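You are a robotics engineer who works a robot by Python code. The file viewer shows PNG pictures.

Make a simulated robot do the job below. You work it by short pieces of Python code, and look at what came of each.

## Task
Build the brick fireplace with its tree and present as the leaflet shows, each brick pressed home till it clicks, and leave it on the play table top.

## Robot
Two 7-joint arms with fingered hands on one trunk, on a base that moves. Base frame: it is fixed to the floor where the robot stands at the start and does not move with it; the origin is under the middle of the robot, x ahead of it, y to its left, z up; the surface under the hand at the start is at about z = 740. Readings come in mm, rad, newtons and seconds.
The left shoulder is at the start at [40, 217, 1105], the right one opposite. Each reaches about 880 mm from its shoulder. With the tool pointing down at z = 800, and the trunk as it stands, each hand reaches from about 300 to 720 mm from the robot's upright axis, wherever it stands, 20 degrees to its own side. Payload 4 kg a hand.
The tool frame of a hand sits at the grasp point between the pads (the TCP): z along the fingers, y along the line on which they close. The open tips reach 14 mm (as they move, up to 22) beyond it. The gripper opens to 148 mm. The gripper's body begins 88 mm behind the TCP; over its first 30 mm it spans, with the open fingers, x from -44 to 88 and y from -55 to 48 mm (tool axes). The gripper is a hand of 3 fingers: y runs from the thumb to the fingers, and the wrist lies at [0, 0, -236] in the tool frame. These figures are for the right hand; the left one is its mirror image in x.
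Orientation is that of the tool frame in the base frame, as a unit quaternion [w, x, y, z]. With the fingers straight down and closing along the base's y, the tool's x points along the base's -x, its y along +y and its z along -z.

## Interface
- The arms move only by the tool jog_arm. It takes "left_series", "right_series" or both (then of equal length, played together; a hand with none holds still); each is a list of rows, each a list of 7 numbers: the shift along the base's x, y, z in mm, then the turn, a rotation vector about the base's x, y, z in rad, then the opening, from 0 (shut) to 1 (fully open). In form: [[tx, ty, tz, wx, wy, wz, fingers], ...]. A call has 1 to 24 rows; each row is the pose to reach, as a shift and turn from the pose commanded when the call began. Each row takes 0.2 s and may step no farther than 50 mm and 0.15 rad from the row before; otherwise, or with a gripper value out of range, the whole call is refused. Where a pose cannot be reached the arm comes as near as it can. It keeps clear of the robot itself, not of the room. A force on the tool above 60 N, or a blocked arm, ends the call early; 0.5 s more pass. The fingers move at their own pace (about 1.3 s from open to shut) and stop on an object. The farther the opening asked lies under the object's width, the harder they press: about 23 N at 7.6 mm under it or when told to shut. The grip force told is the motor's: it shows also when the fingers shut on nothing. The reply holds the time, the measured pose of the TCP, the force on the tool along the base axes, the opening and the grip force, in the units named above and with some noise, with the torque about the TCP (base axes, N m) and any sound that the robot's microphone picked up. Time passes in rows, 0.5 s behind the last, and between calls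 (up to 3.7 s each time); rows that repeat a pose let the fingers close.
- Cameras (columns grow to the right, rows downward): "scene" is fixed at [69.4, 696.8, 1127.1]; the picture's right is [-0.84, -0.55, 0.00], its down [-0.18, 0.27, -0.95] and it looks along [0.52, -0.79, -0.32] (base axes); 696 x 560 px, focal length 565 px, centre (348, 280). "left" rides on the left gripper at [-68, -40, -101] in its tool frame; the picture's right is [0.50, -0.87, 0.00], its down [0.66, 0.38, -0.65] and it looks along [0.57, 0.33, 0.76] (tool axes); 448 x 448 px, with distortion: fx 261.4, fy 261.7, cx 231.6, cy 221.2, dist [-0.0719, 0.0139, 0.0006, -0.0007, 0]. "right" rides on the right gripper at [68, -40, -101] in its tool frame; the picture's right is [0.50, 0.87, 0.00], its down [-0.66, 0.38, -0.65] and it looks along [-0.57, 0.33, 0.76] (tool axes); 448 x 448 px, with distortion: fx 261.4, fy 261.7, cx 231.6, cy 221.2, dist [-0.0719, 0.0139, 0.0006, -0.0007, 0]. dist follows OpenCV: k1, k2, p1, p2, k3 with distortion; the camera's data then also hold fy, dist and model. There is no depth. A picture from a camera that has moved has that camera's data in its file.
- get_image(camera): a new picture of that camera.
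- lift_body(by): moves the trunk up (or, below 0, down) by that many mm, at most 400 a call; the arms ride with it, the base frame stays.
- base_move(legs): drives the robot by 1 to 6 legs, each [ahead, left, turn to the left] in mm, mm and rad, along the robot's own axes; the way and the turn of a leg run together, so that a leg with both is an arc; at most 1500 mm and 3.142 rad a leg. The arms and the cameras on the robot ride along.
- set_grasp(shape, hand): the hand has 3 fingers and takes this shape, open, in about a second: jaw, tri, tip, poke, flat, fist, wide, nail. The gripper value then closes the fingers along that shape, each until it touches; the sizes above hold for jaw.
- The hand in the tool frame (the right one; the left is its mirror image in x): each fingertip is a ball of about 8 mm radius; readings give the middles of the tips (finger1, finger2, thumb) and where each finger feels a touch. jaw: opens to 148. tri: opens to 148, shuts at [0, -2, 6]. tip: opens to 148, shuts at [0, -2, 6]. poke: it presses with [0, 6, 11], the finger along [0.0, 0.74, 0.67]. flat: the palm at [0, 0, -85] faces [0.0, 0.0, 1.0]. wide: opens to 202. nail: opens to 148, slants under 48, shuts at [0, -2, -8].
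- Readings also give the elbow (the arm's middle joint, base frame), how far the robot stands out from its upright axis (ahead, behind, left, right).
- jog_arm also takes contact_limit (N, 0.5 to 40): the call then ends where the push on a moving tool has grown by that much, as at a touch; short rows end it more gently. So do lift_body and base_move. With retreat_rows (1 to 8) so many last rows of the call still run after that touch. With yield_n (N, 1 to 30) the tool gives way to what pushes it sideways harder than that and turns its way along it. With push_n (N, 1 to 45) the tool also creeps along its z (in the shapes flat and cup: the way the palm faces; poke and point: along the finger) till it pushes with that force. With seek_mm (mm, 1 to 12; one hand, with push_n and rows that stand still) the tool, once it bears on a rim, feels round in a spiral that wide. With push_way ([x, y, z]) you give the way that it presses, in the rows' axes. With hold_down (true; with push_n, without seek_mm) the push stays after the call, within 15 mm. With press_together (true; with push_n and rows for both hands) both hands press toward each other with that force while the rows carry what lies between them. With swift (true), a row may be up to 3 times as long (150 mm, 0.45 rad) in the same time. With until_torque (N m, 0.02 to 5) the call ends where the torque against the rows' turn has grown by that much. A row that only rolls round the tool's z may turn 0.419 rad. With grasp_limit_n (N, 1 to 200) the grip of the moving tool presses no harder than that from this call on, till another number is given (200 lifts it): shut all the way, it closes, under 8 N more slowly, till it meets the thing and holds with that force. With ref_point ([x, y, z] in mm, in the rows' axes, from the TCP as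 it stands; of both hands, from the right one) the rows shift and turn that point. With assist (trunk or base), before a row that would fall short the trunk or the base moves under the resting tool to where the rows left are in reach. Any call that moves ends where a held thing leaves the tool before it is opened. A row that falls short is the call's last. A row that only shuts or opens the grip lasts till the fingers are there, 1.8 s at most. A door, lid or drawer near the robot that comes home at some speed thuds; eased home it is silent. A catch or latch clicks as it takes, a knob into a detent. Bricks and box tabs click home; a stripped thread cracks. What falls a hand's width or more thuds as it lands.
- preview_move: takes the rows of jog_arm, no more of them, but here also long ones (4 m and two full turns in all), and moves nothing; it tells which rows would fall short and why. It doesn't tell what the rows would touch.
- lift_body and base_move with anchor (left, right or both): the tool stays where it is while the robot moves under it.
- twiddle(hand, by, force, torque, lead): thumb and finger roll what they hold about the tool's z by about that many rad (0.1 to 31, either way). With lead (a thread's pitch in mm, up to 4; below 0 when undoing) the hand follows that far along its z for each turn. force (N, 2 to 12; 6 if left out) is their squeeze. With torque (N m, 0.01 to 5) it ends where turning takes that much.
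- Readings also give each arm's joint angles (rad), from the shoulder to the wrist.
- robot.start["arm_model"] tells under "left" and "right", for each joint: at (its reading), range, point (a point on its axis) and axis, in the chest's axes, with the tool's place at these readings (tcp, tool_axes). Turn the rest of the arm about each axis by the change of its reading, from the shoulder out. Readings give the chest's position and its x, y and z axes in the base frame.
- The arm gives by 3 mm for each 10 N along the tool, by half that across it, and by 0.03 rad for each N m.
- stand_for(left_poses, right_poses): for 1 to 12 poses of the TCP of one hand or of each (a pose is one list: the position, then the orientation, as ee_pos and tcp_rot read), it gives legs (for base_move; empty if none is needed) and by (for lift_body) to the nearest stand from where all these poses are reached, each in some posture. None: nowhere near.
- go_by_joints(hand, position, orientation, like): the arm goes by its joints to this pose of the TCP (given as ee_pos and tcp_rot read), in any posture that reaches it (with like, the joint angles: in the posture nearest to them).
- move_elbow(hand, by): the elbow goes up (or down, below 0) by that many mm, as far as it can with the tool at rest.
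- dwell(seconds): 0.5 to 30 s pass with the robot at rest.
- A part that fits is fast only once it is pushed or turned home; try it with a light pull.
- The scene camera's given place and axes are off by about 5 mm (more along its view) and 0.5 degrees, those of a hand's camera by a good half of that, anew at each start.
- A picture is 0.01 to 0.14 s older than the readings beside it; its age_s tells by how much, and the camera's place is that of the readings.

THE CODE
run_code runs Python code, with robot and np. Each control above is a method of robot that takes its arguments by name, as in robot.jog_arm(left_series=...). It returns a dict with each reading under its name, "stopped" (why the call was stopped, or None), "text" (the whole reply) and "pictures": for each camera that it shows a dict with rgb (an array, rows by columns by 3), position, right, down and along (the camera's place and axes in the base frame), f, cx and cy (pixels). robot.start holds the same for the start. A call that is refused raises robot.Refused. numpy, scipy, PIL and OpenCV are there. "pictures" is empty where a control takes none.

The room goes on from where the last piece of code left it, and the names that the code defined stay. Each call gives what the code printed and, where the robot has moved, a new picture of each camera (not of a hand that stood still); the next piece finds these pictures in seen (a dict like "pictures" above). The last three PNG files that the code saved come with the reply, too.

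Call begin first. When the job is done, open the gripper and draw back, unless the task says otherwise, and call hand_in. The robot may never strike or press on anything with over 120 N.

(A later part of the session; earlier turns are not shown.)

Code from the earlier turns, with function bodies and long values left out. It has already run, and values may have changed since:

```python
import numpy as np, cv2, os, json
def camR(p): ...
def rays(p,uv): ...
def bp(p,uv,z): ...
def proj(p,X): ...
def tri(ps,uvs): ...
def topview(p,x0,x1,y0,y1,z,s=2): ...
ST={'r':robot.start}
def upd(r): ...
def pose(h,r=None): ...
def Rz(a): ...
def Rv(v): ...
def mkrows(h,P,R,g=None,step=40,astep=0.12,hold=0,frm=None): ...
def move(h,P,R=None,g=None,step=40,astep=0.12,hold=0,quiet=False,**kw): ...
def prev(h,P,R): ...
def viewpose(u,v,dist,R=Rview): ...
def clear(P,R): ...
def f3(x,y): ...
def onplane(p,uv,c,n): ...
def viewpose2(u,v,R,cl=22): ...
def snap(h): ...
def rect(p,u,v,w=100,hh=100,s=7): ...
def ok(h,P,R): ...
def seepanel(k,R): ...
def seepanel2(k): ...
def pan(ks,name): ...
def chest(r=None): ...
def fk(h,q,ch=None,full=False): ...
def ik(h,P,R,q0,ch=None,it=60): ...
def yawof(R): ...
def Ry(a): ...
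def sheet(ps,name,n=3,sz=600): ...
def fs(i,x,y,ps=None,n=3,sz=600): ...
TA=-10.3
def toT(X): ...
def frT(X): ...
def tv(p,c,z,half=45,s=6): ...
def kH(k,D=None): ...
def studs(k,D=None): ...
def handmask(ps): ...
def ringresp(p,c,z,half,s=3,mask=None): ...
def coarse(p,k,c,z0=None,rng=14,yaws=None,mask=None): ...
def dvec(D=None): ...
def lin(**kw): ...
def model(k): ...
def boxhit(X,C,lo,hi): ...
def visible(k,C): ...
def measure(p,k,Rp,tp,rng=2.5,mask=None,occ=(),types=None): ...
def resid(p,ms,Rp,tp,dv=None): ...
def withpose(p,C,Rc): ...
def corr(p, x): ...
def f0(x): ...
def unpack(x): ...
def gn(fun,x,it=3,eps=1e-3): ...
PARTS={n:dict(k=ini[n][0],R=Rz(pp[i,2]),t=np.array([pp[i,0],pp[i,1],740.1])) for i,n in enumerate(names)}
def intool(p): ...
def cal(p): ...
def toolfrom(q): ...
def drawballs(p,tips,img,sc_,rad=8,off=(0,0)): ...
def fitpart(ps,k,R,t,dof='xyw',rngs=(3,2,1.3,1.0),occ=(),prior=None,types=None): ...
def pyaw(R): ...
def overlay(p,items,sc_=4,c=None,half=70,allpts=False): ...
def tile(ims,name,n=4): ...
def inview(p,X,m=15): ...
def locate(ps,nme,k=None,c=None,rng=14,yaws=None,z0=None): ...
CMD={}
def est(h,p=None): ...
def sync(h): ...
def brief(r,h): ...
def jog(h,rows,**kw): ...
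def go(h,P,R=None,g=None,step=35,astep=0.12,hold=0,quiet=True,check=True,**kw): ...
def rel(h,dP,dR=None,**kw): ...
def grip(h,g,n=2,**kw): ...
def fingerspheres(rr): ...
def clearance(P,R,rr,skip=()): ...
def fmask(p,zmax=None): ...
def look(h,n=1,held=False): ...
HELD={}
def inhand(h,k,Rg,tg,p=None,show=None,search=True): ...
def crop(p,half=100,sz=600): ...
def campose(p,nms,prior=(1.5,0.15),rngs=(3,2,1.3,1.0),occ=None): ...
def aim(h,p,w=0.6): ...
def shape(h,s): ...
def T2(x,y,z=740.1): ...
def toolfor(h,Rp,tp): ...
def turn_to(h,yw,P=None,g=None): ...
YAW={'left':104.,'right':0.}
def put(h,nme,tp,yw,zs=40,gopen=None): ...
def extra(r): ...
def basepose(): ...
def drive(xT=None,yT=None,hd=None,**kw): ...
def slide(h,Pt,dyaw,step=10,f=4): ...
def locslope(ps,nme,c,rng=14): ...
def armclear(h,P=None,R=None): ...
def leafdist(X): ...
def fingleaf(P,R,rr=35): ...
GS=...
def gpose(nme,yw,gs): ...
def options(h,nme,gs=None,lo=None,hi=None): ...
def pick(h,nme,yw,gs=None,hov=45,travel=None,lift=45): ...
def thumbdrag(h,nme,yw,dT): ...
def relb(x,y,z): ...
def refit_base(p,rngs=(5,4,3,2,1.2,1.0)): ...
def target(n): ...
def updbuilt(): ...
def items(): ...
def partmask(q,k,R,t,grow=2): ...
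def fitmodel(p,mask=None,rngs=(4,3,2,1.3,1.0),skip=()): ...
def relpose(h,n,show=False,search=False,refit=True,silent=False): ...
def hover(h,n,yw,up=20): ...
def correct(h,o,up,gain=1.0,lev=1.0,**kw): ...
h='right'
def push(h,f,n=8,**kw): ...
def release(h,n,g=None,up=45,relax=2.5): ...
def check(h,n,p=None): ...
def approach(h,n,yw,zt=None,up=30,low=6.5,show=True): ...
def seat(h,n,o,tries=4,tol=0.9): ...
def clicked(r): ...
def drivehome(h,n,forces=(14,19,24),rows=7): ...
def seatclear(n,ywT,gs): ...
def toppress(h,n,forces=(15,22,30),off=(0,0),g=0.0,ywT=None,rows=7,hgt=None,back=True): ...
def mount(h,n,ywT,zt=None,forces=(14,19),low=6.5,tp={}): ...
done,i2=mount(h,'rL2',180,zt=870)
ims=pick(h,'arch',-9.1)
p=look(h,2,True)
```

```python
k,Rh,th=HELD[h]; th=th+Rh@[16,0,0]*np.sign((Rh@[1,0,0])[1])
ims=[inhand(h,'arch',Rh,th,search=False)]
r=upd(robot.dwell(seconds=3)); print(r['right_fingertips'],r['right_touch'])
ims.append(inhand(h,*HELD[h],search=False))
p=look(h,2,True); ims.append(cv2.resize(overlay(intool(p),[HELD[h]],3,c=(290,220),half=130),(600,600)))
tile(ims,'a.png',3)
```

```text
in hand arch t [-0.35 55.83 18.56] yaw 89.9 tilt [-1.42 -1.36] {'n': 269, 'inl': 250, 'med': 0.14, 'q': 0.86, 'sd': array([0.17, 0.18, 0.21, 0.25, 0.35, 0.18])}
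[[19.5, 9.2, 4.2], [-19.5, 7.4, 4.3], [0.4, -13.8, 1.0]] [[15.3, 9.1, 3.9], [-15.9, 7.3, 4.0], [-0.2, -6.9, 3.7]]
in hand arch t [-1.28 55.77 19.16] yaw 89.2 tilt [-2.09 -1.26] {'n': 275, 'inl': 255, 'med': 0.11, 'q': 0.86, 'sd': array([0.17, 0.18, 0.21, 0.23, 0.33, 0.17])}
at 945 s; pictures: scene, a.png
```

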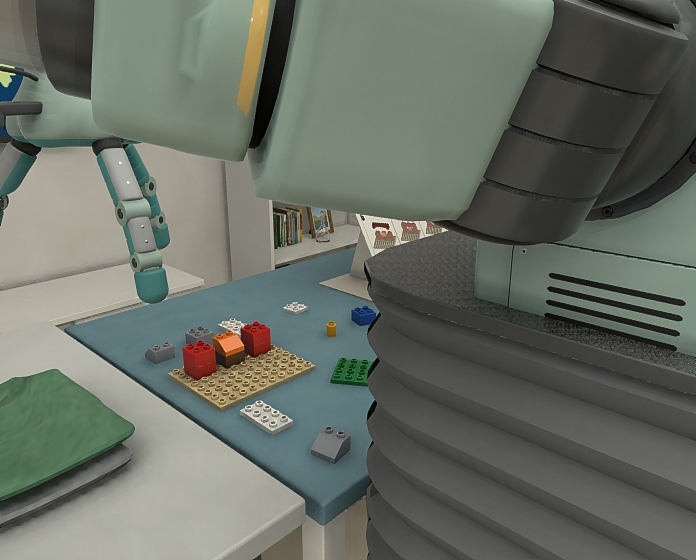

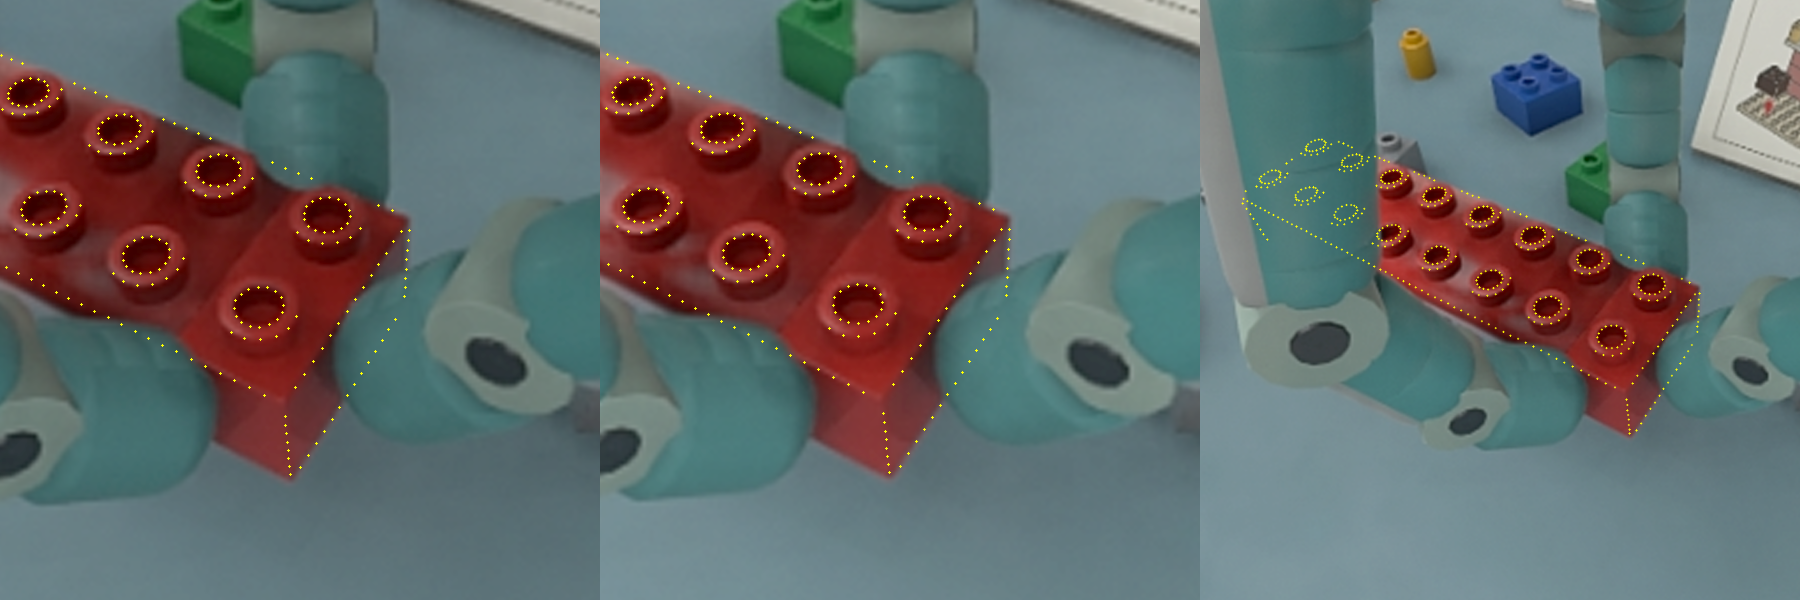

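```python
for i in range(3):
    r=upd(robot.dwell(seconds=1.5)); im=inhand(h,*HELD[h],search=False); print(r['time_s'])
```

```text
in hand arch t [-1.21 55.38 20.03] yaw 89.3 tilt [-3.18 -1.08] {'n': 278, 'inl': 262, 'med': 0.11, 'q': 0.87, 'sd': array([0.17, 0.17, 0.2 , 0.22, 0.33, 0.16])}
946.5
in hand arch t [-1.64 53.52 23.2 ] yaw 88.9 tilt [-7.19 -1.05] {'n': 282, 'inl': 269, 'med': 0.15, 'q': 0.88, 'sd': array([0.19, 0.21, 0.24, 0.21, 0.32, 0.16])}
948.0
in hand arch t [-1.62 53.63 23.04] yaw 89.0 tilt [-6.97 -1.01] {'n': 282, 'inl': 270, 'med': 0.14, 'q': 0.89, 'sd': array([0.19, 0.2 , 0.23, 0.21, 0.32, 0.16])}
949.5
at 950 s; pictures: scene
```

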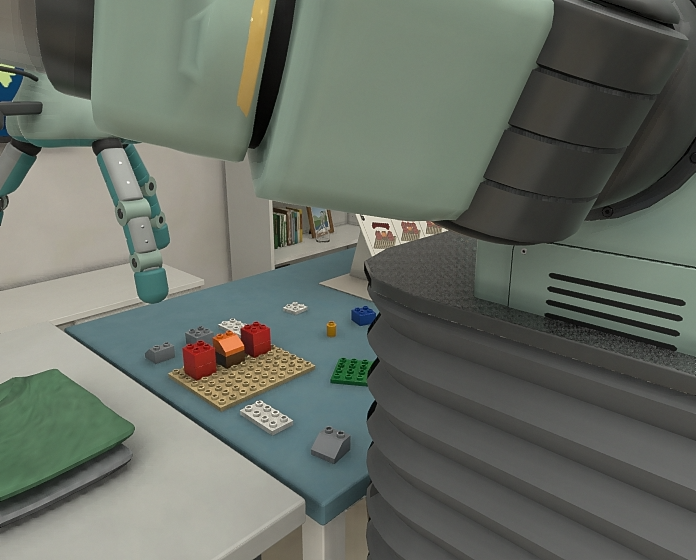

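```python
k,Rh,th=HELD[h]; P0_,Rc=CMD[h]; Rp=Rc@Rh; Rl=Rz(pyaw(Rp)); dR=Rl@Rp.T
go(h,P0_+[0,0,-15],dR@Rc,astep=0.02,step=4,hold=3)
for i in range(4):
    im=inhand(h,*HELD[h],search=False); print(ST['r']['time_s'],ST['r']['right_fingertips'],ST['r']['right_touch']); r=upd(robot.dwell(seconds=2.5))
tile([im],'a.png')
```

```text
in hand arch t [-1.55 54.01 21.96] yaw 88.9 tilt [-5.71 -0.74] {'n': 277, 'inl': 267, 'med': 0.13, 'q': 0.89, 'sd': array([0.18, 0.19, 0.22, 0.21, 0.32, 0.16])}
951.7 [[18.6, 8.0, 4.1], [-20.2, 6.2, 3.7], [-1.0, -14.0, 1.9]] [[14.8, 7.6, 3.6], [-16.8, 7.2, 3.8], [-0.4, -7.9, 2.9]]
in hand arch t [-1.13 54.39 20.83] yaw 89.3 tilt [-4.34 -1.  ] {'n': 278, 'inl': 262, 'med': 0.13, 'q': 0.88, 'sd': array([0.18, 0.19, 0.22, 0.22, 0.32, 0.16])}
954.2 [[20.4, 7.3, 4.3], [-18.9, 7.7, 3.3], [-1.0, -14.0, 1.9]] [[15.2, 8.0, 3.3], [-15.5, 6.9, 3.4], [0.3, -7.5, 3.0]]
in hand arch t [-1.1  54.3  20.74] yaw 89.4 tilt [-4.22 -0.96] {'n': 272, 'inl': 259, 'med': 0.12, 'q': 0.88, 'sd': array([0.18, 0.19, 0.22, 0.23, 0.32, 0.17])}
956.7 [[18.7, 8.1, 4.3], [-18.9, 7.7, 3.3], [-1.0, -14.0, 1.9]] [[15.0, 7.6, 3.8], [-15.9, 7.2, 4.3], [0.4, -8.4, 2.7]]
in hand arch t [-1.02 54.34 20.74] yaw 89.5 tilt [-4.22 -1.  ] {'n': 272, 'inl': 261, 'med': 0.11, 'q': 0.89, 'sd': array([0.17, 0.18, 0.21, 0.22, 0.32, 0.16])}
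959.2 [[18.7, 8.1, 4.3], [-18.9, 7.7, 3.3], [-0.8, -15.2, 1.8]] [[14.2, 8.3, 4.2], [-16.2, 6.3, 3.7], [0.2, -8.0, 3.1]]
at 962 s; pictures: scene, right, a.png
```

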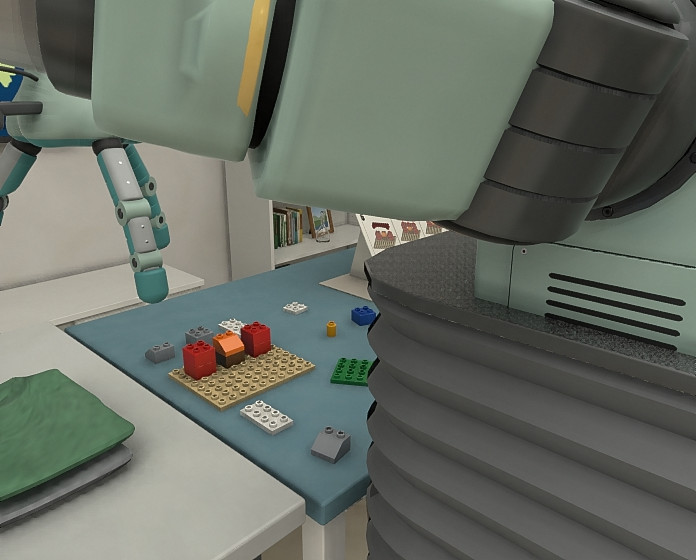

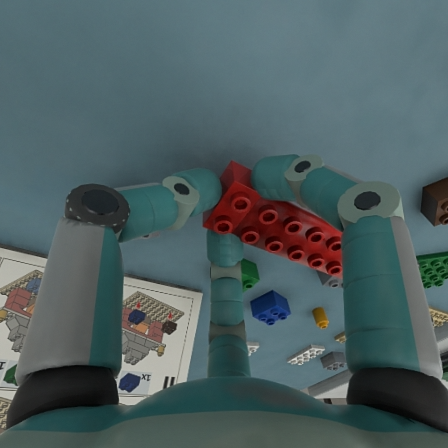

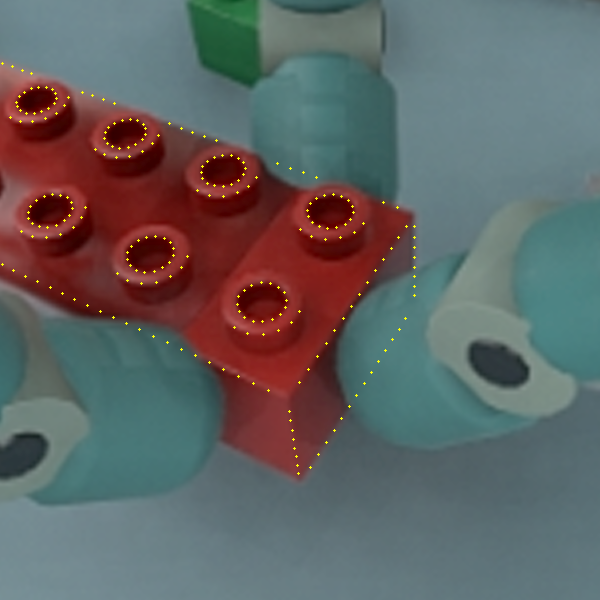

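```python
n='ARCH'
go(h,[*CMD[h][0][:2],860],step=12)
P,R=hover(h,n,pyaw(PARTS['base']['R'])+90,45)
go(h,[P[0],P[1],860],R,step=18); go(h,P,R,step=10,hold=3)
o=relpose(h,n,True); ims=[o['im']]
correct(h,o,18,step=6,contact_limit=4); o=relpose(h,n)
correct(h,o,9,gain=0.7,step=3,contact_limit=3); o=relpose(h,n,True); ims.append(o['im'])
tile(ims,'a.png')
```

```text
ARCH off [ 0.07  1.51 46.02] yaw -0.1 tilt [0.18 0.72] | hand [-1.4  54.5  20.12] q 0.9 | model q 0.96 992 moved [-1.99 -0.49  0.05]
  ARCH off [-0.7  -1.11 15.54] yaw -0.1 tilt [-0.12 -0.14] | hand [-1.49 54.44 20.5 ] q 0.9 | model q 0.94 793 moved [ 0.4   0.34 -0.14]
  ARCH off [-0.46 -0.61  9.92] yaw -0.1 tilt [-0.15 -0.13] | hand [-1.49 54.43 20.49] q 0.9 | model q 0.95 766 moved [ 0.26 -1.69  0.15]
at 974 s; pictures: scene, right, a.png
```

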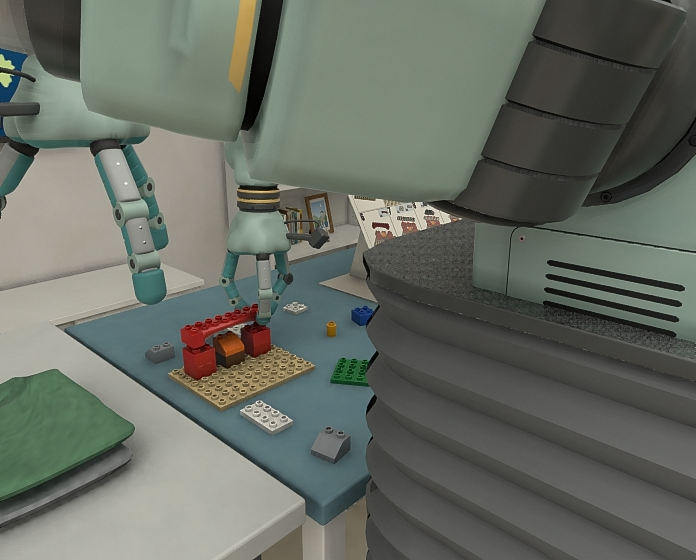

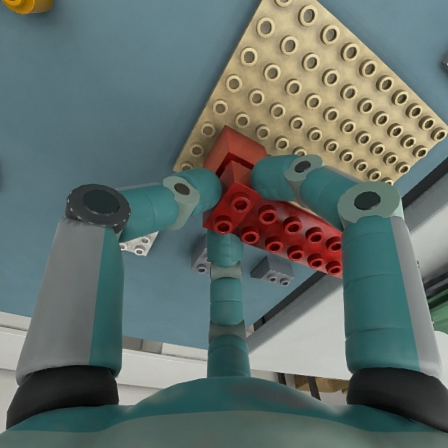

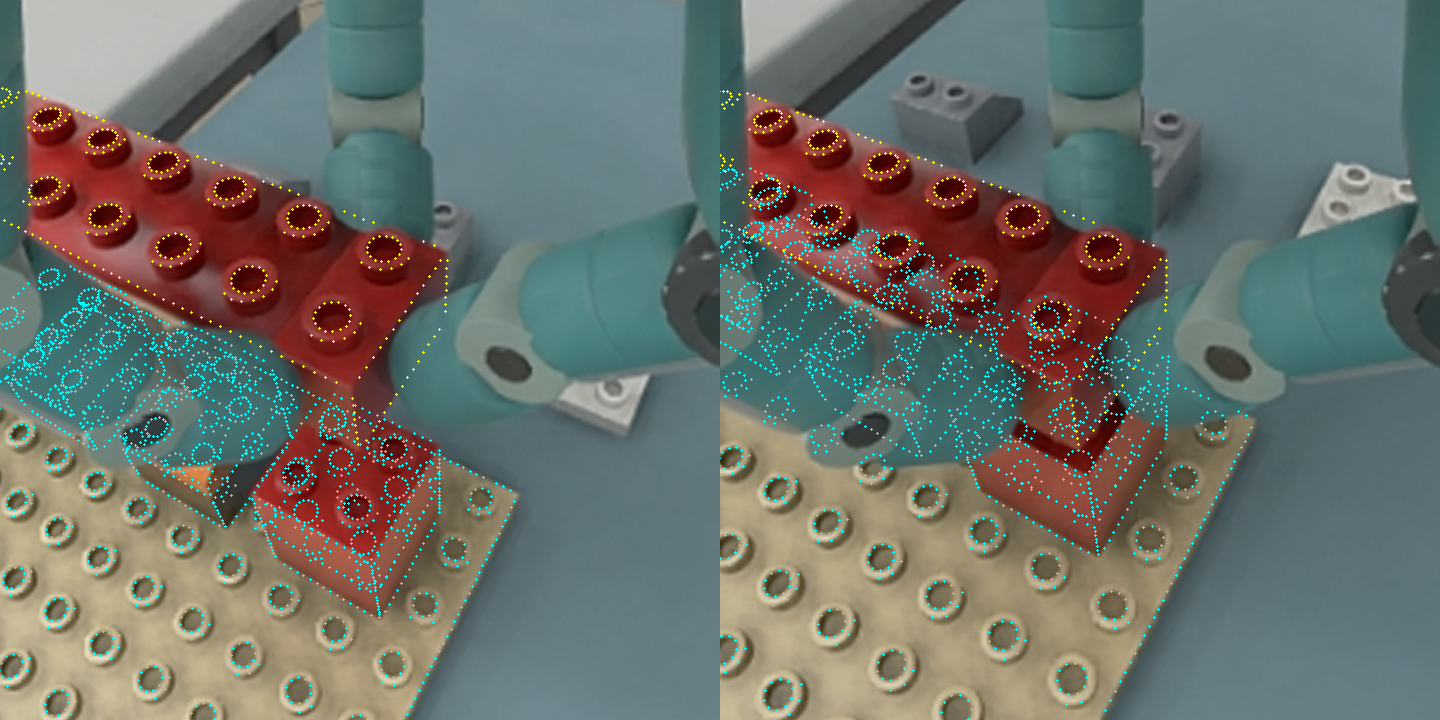

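```python
correct(h,o,6.5,gain=0.6,step=2,contact_limit=3); o=relpose(h,n)
o=seat(h,n,o)
o=relpose(h,n,True); tile([o['im']],'a.png')
```

```text
ARCH off [-0.13  0.1   5.99] yaw 0.0 tilt [-0.04 -0.19] | hand [-1.36 54.46 20.53] q 0.9 | model q 0.95 741 moved [ 1.05  0.12 -0.17]
r t=977 P [606.1 121.4 805.3] yaw -10.0 [4.07 0.56] F [-0.6, -0.4, -0.1] w 29.7 gf 22.3 ["stopped in row 10 (right hand): the force on the tool changed by as much as was asked; the commanded pose now lies on the row's line, as far along as the tool got"]
  ARCH off [-0.28  0.08  3.68] yaw 0.1 tilt [-0.13  0.64] | hand [-1.45 54.77 19.74] q 0.9 | model q 0.94 706 moved [-1.11 -1.01 -0.05]
  ARCH off [-0.25  0.06  3.7 ] yaw 0.1 tilt [-0.14  0.63] | hand [-1.43 54.75 19.72] q 0.89 | model q 0.94 706 moved [0.   0.01 0.  ]
at 977 s; pictures: scene, right, a.png
```

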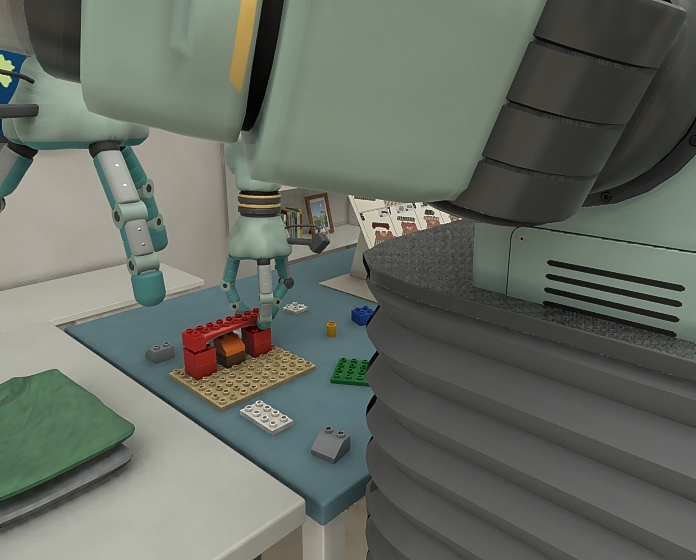

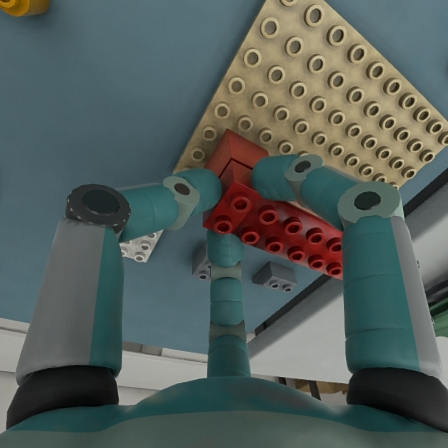

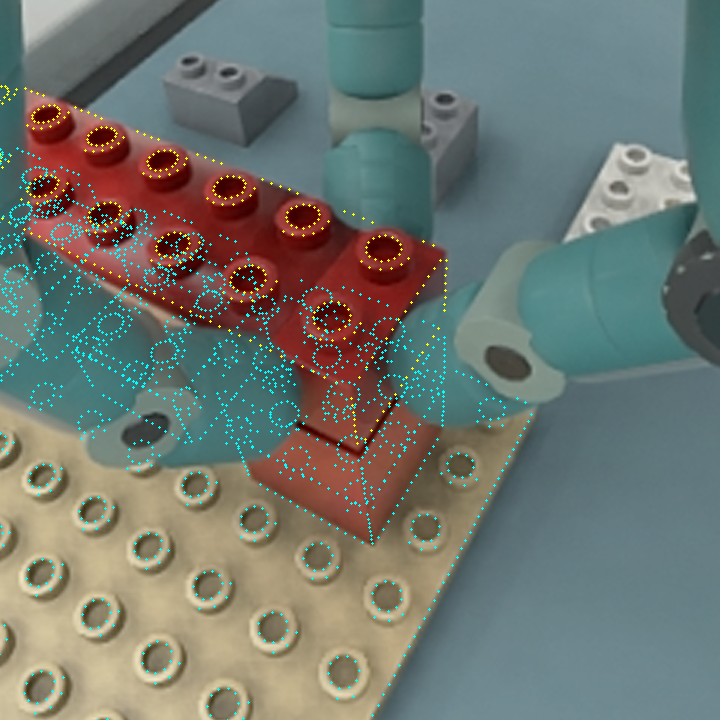

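```python
r=push(h,7,6); o=relpose(h,n)
release(h,n,g=0.31,relax=0.01)
rel(h,[0,0,25]); go(h,target(n)[2]+[0,0,85]-frT([10,10,0]),Ry(TA-20),g=0.9,hold=3)
ims=[check(h,n)]; tile(ims,'a.png')
```

```text
r t=979 P [606.7 123.3 801.6] yaw -10.0 [3.95 0.46] F [-0.94, -1.5, 4.67] w 30.0 gf 22.5 []
    [[15.2, 8.0, 3.5], [-16.4, 6.1, 3.4], [-0.4, -7.8, 2.7]] [0.07, 0.02, 0.01]
  ARCH off [-0.38  0.2   2.15] yaw 0.1 tilt [-0.29  1.82] | hand [-1.27 54.9  18.39] q 0.88 | model q 0.95 691 moved [0.1  2.04 0.03]
r t=982 P [606.5 123.1 801.5] yaw -10.0 [3.95 0.46] F [0.07, -0.03, 0.46] w 45.6 gf 0.0 []
  check ARCH [-0.17  0.22  1.93] yaw 0.0 tilt [-0.03  1.59] q 0.86 [0.1  0.05 0.17 0.22 0.36 0.13] model q 0.69 moved [-1.27 -0.65 -0.06]
at 986 s; pictures: scene, right, a.png
```

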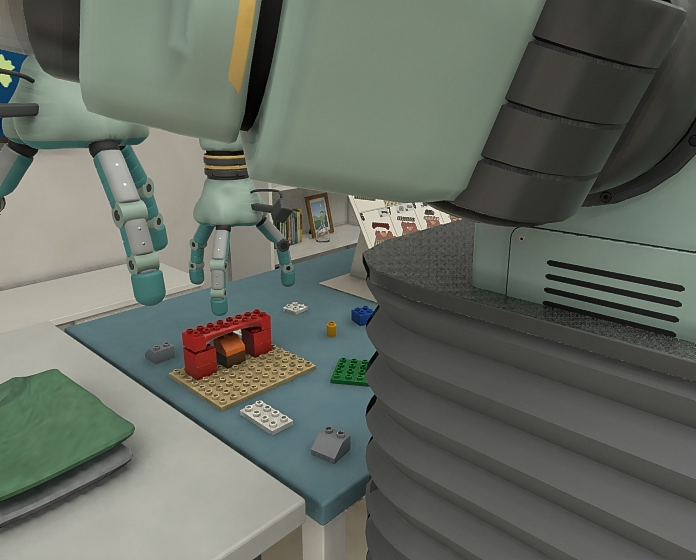

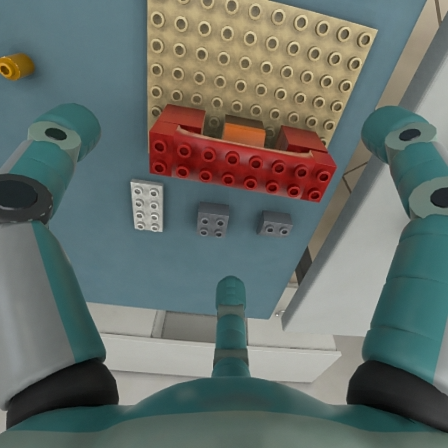

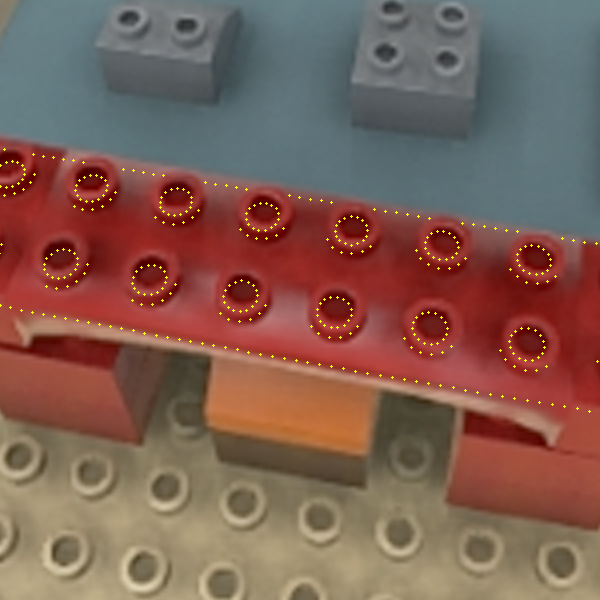

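```python
got,im=toppress(h,n,off=(-16,0),ywT=0,forces=(14,20,28),hgt=19.2+4+2); ims=[im]
go(h,target(n)[2]+[0,0,85]-frT([10,10,0]),Ry(TA-20),g=0.9,hold=3)
ims.append(check(h,n)); tile(ims,'a.png')
```

```text
r t=999 P [620.5 194.8 826.5] yaw -10.7 [-0.12 -0.1 ] F [-0.4, 0.1, 0.9] w 0.2 gf 8.6 ["stopped in row 11 (right hand): the force on the tool changed by as much as was asked; the commanded pose now lies on the row's line, as far along as the tool got"]
r t=1000 P [620.4 194.2 823.4] yaw -10.7 [-0.01 -0.11] F [-1.49, -0.25, 10.63] w 0.2 gf 7.7 ['heard: click']
    None [0.0, 0.04, 0.01]
CLICKED ARCH
  check ARCH [-0.05  0.09  0.14] yaw -0.0 tilt [ 0.21 -0.2 ] q 0.87 [0.11 0.05 0.18 0.23 0.37 0.13] model q 0.69 moved [ 0.45 -0.18 -0.12]
at 1004 s; pictures: scene, a.png
```

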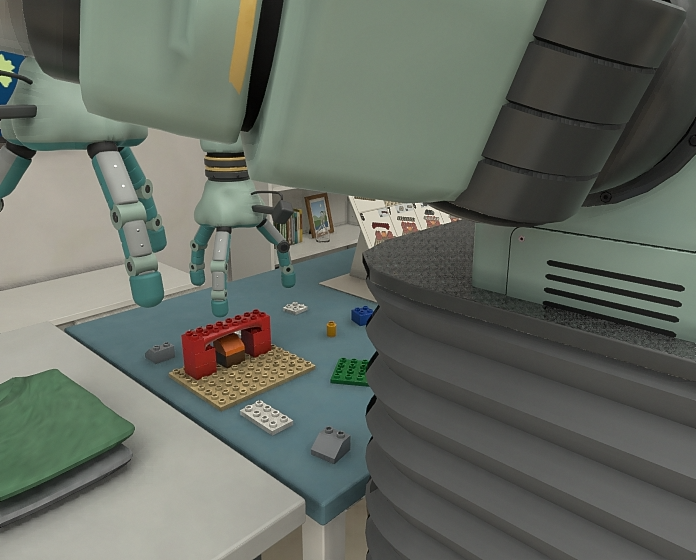

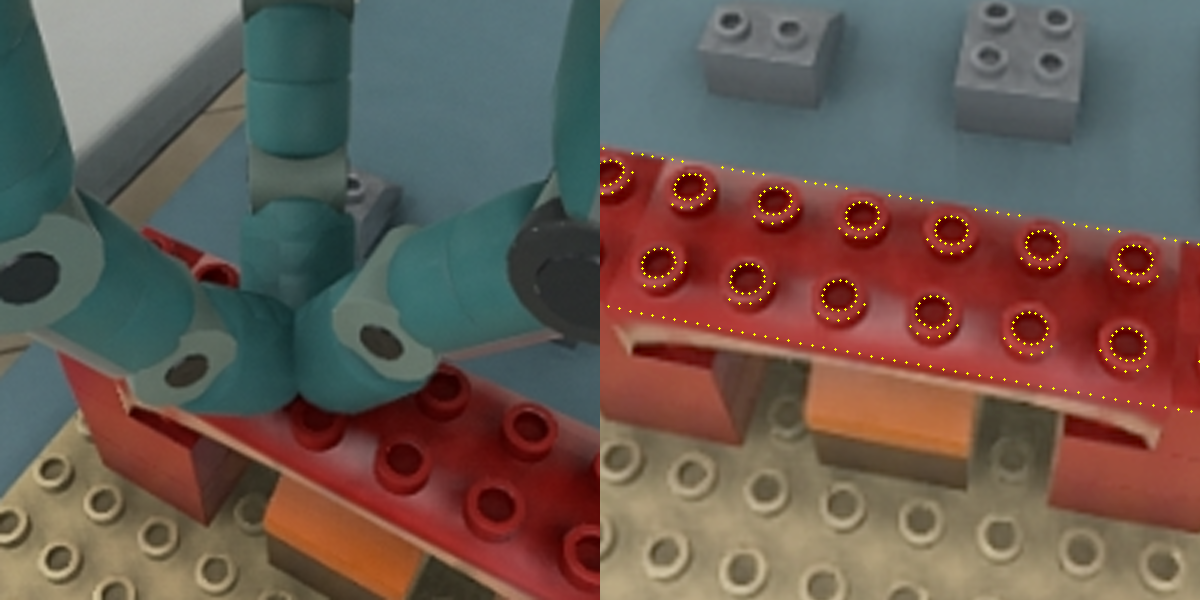

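```python
go(h,T2(480,150,930))
drive(hd=22)
print(ST['r']['right_elbow'],ST['r']['left_elbow'],armclear(h))
go(h,T2(640,170,900),Ry(TA+20),g=1.0,hold=3); YAW[h]=TA+20
p=cal(look(h,2))
ims=[locate([p],n_,rng=6,yaws=pyaw(PARTS[n_]['R'])+np.arange(-9,10,1.5)) for n_ in ('white22','white24b','grayb','slope2')]
tile([i for i in ims if i is not None],'a.png')
for n_ in ('white22','white24b','white24'): print(n_); options(h,n_)
```

```text
base at T 6 265 22.3 None []
[488.6, -27.6, 1165.2] [176.1, 815.9, 1200.0] (227, 16)
white22 [675.04 -46.38 740.1 ] yaw 84.7 1 {'n': 156, 'inl': 136, 'med': 0.13, 'q': 0.83, 'sd': array([0.09, 0.08, 0.42])}
white24b [697.87  78.85 740.1 ] yaw 170.2 1 {'n': 306, 'inl': 261, 'med': 0.11, 'q': 0.82, 'sd': array([0.09, 0.08, 0.23])}
grayb [710.58 148.75 740.1 ] yaw -8.5 1 {'n': 191, 'inl': 169, 'med': 0.14, 'q': 0.76, 'sd': array([0.13, 0.13, 0.59])}
slope2 [722.83 216.72 740.1 ] yaw 80.3 1 {'n': 156, 'inl': 131, 'med': 0.22, 'q': 0.69, 'sd': array([0.17, 0.24, 0.79])}
white22
  yaw -5.3 (rel -17) (63.9, 'y2') leaf 91 (54, 4)
  yaw 84.7 (rel 73) (67.2, 'white24b') leaf 76 (40, 4)
  yaw 174.7 (rel 163) (56.4, 'blue') leaf 84 (67, 6)
white24b
  yaw 80.2 (rel 68) (7.7, 'grayb') leaf 200 (136, 9)
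  yaw 260.2 (rel 248) (8.0, 'grayb') leaf 209 (74, 7)
white24
  yaw 78.8 (rel 67) (-0.9, 'base') leaf 363 (205, 16)
  yaw 258.8 (rel 247) (19.3, 'slope1') leaf 351 (84, 5)
at 1010 s; pictures: scene, right, left, a.png
```

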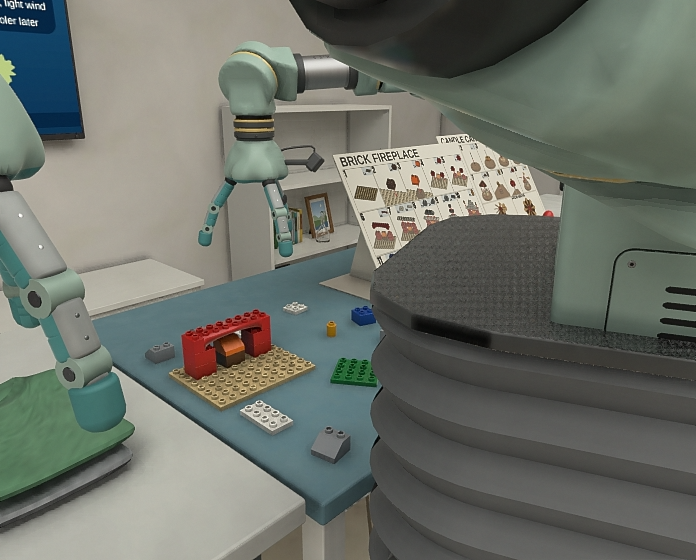

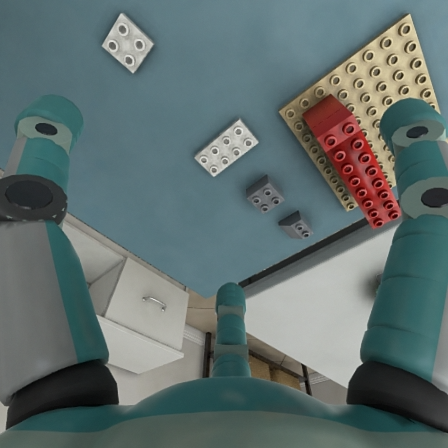

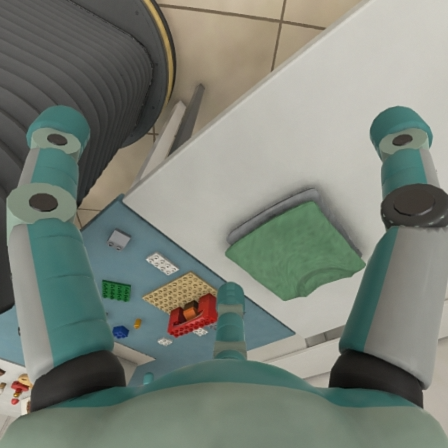

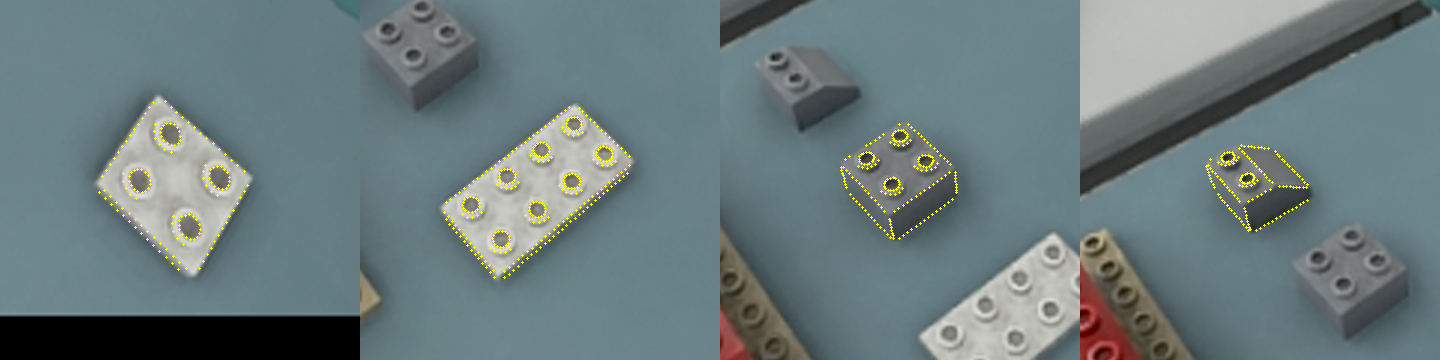

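```python
go(h,T2(660,90,860))
ims=pick(h,'white22',-5.3,dict(z=3.6,f=14))
tile(ims,'a.png')
```

```text
Traceback (most recent call last):
  File "code83", line 3, in <module>
    ims=pick(h,'white22',-5.3,dict(z=3.6,f=14))
  File "code50", line 37, in pick
    if info['q']<0.45: tile([overlay(p,[(k,R_,t_)])],'a.png'); raise RuntimeError('not seen well %s'%info)
                                                               ^^^^^^^^^^^^^^^^^^^^^^^^^^^^^^^^^^^^^^^^^^^
RuntimeError: not seen well {'n': 154, 'inl': 47, 'med': 0.11, 'q': 0.29, 'sd': array([0.27, 0.16, 0.5 , 0.48])}
at 1018 s; pictures: scene, right, a.png
```

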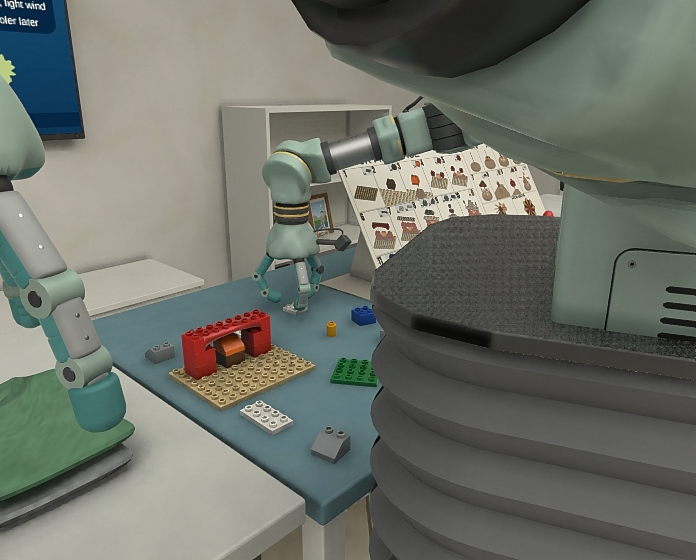

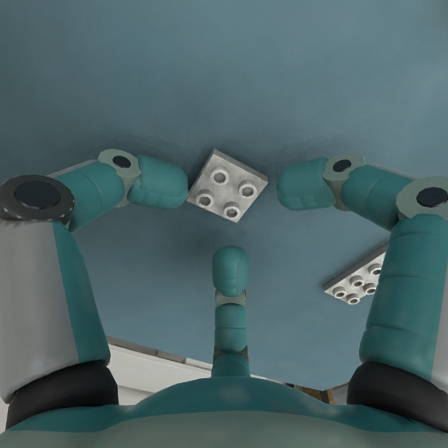

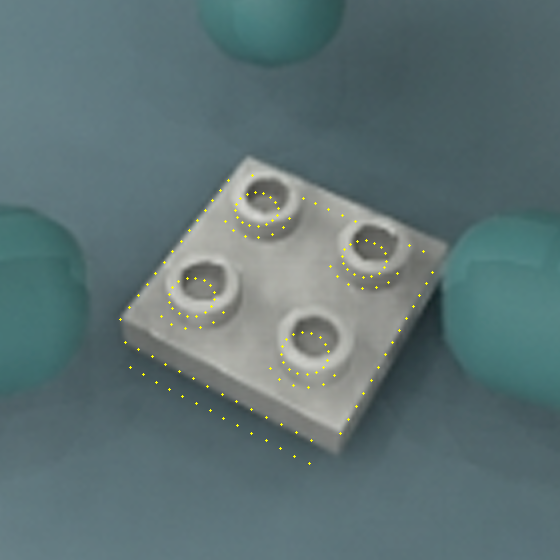

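```python
def seepart(h,nme):
    p=cal(look(h,2)); o=PARTS[nme]; k=o['k']; py=pyaw(o['R']); res=[]
    b=coarse(p,k,o['t'][:2],z0=o['t'][2],rng=6,yaws=[py] if k=='round' else py+np.arange(-6,7,1.5),mask=p['mask'])
    for Rg,tg in ((Rz(b[3]),np.array([b[1],b[2],o['t'][2]])),(o['R'],o['t'])):
        res.append(fitpart([p],k,Rg,tg,'xyzw',rngs=(3,2,1.3,1.0),prior=[9,9,1.5,1,1,20]))
    R_,t_,info=max(res,key=lambda a:a[2]['q'])
    if info['q']<0.45: tile([overlay(p,[(k,R_,t_)])],'a.png'); raise RuntimeError('not seen well %s'%info)
    dz=o['t'][2]-t_[2]; t_[2]+=dz; p=withpose(p,p['position']+[0,0,dz],camR(p)); o.update(R=R_,t=t_); return p
def pick(h,nme,yw,gs=None,hov=45,travel=None,lift=45,here=False):
    o=PARTS[nme]; k=o['k']; gs=dict(GS.get(k,{}),**(gs or {})); P,R=gpose(nme,yw,gs); ims=[]; low=14 if k[0]=='p' else 22
    if not here:
        zt=max(CMD[h][0][2],travel or 850)
        if zt>CMD[h][0][2]+2: go(h,[*CMD[h][0][:2],zt])
        shape(h,gs['shape'])
        turn_to(h,yw,[P[0],P[1],max(travel or 850,P[2]+hov)],g=gs['g'])
        go(h,P+[0,0,hov],R,step=20,hold=3)
        aim(h,seepart(h,nme),0.8); P,R=gpose(nme,yw,gs)
        go(h,P+[0,0,low],R,step=10,hold=3,contact_limit=4)
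    aim(h,seepart(h,nme),0.6); P,R=gpose(nme,yw,gs)
    r=go(h,P+[0,0,0.5],R,step=4,hold=3,contact_limit=3)
    for i in range(3):
        p=seepart(h,nme); P,R=gpose(nme,yw,gs); e=toolfrom(p)[0]-P; print('  at grasp',e)
        if abs(e[2])<gs.get('tol',0.9) and np.hypot(*e[:2])<1.6 or i==2: break
        rel(h,-e*[0.7,0.7,1],hold=3,contact_limit=3)
    ims.append(crop(look(h))); Pv=toolfrom(p)[0]
    r=grip(h,0,7,grasp_limit_n=min(7,gs['f']))
    if gs['f']>7: r=grip(h,0,3,grasp_limit_n=200 if gs['f']>=23 else gs['f'])
    Rg=R.T@o['R']; tg=R.T@(o['t']-P)
    if lift: r=rel(h,[0,0,12],step=4); r=rel(h,[0,0,lift-12],step=12,hold=3)
    print(nme,'w',r[h+'_grip_width'],'gf',r[h+'_grip_force'],r[h+'_fingertips'],r.get(h+'_touch'))
    ims.append(inhand(h,k,Rg,tg)); PARTS.pop(nme)
    return ims
ims=pick(h,'white22',-5.3,dict(z=3.4,f=14),here=True)
tile(ims,'a.png')
```

```text
at grasp [ 0.99 -0.11 -0.37]
white22 w 32.6 gf 14.6 [[20.9, 12.6, -8.1], [-21.7, 10.8, -7.3], [0.1, -24.0, -9.0]] [[16.4, 11.0, -1.1], [-15.9, 10.6, -0.7], [-0.4, -19.8, -2.1]]
in hand p22 t [ 0.47 -4.45  3.24] yaw 89.4 tilt [-0.13 -0.17] {'n': 138, 'inl': 124, 'med': 0.12, 'q': 0.82, 'sd': array([0.34, 0.2 , 0.48, 0.59, 0.58, 0.37])}
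at 1025 s; pictures: scene, right, a.png
```

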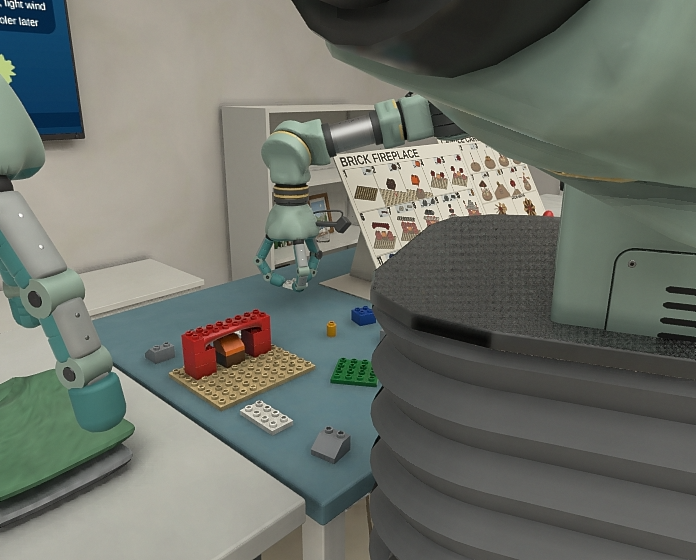

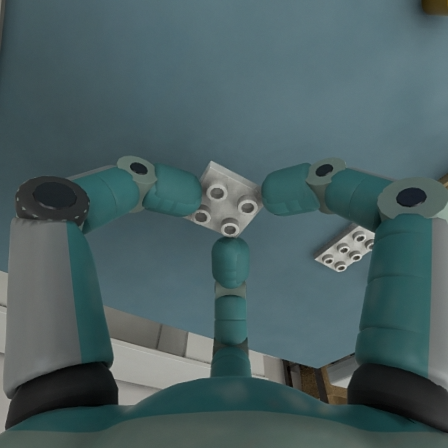

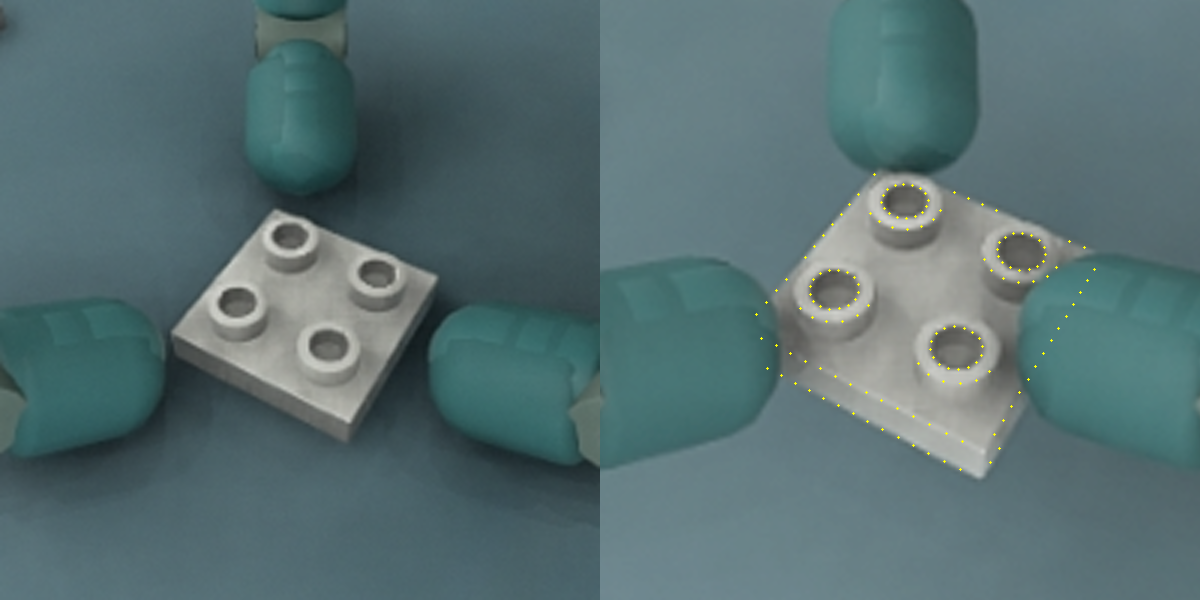

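```python
n='wM'
o=approach(h,n,pyaw(PARTS['base']['R'])+90,zt=860); o=seat(h,n,o)
ims=[relpose(h,n,True,silent=True)['im']]
if np.hypot(*o['e'][:2])<0.9:
    done,o=drivehome(h,n,(10,15)); ims.append(o['im']); print(done)
tile(ims,'a.png')
```

```text
wM off [ 1.62 -2.4  31.21] yaw -0.3 tilt [-0.07  0.54] | hand [ 0.39 -4.38  3.37] q 0.8 | model q 0.92 999 moved [0.65 0.33 0.01]
  wM off [-0.68  0.23 11.75] yaw 0.1 tilt [0.16 0.26] | hand [ 0.34 -4.37  3.43] q 0.79 | model q 0.9 915 moved [-0.57 -1.39  0.02]
  wM off [-0.4   0.16  5.12] yaw 0.2 tilt [-0.48  0.09] | hand [ 0.4  -4.37  3.37] q 0.8 | model q 0.9 903 moved [0.24 1.44 0.08]
r t=1034 P [619.4 182.4 811.4] yaw -10.1 [-0.78  0.3 ] F [1.0, 0.4, 0.8] w 32.3 gf 13.6 ["stopped in row 7 (right hand): the force on the tool changed by as much as was asked; the commanded pose now lies on the row's line, as far along as the tool got"]
  wM off [-0.79  0.57  4.14] yaw 0.5 tilt [-0.21 -0.37] | hand [ 0.49 -3.97  3.36] q 0.82 | model q 0.91 904 moved [-0.12 -0.51 -0.06]
  wM off [-1.05  0.43  5.25] yaw -0.0 tilt [0.17 0.34] | hand [ 0.43 -3.92  3.48] q 0.82 | model q 0.89 904 moved [ 1.25 -0.14  0.06]
r t=1037 P [620.2 182.5 812. ] yaw -10.7 [-0.47 -0.07] F [-0.4, -0.5, 0.3] w 31.5 gf 13.5 ["stopped in row 7 (right hand): the force on the tool changed by as much as was asked; the commanded pose now lies on the row's line, as far along as the tool got"]
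  wM off [-0.66  0.86  4.64] yaw -0.2 tilt [0.2  1.43] | hand [ 0.52 -3.98  3.64] q 0.79 | model q 0.9 903 moved [-0.48 -0.23  0.01]
  wM off [-0.04 -0.12  6.27] yaw -0.3 tilt [0.14 0.15] | hand [ 0.52 -3.98  3.66] q 0.8 | model q 0.91 912 moved [-0.69 -0.33  0.01]
r t=1041 P [618.8 181.9 811.9] yaw -10.6 [-1.69  0.39] F [-0.4, 1.6, -0.3] w 29.2 gf 5.0 ["stopped in row 10 (right hand): the force on the tool changed by as much as was asked; the commanded pose now lies on the row's line, as far along as the tool got"]
  wM off [-0.09  0.25  3.24] yaw 0.1 tilt [ 0.38 -0.81] | hand [ 0.61 -3.81  3.91] q 0.79 | model q 0.91 896 moved [-0.24  1.95  0.12]
r t=1042 P [619.1 182.1 811. ] yaw -10.7 [-1.7   0.27] F [-2.0, 0.14, 8.41] w 30.5 gf 5.3 []
    [[15.7, 11.0, -2.0], [-15.4, 11.6, -1.9], [0.6, -18.9, -2.5]] [0.0, 0.07, -0.02]
  wM off [-0.15  0.4   2.09] yaw 0.3 tilt [ 0.39 -2.07] | hand [ 0.6  -3.9   3.56] q 0.81 | model q 0.91 892 moved [ 0.03 -1.21 -0.08]
r t=1044 P [618.9 181.7 809.1] yaw -10.9 [-1.71  0.16] F [-2.76, -0.86, 12.59] w 31.0 gf 4.9 []
    [[14.5, 11.0, -2.0], [-14.7, 11.0, -2.4], [1.7, -20.0, -3.5]] [-0.01, 0.07, -0.04]
  wM off [-0.15  0.38  0.22] yaw 0.3 tilt [-0.1  -1.53] | hand [ 0.73 -4.09  3.34] q 0.82 | model q 0.92 890 moved [ 1.38  0.44 -0.08]
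False
at 1044 s; pictures: scene, right, a.png
```

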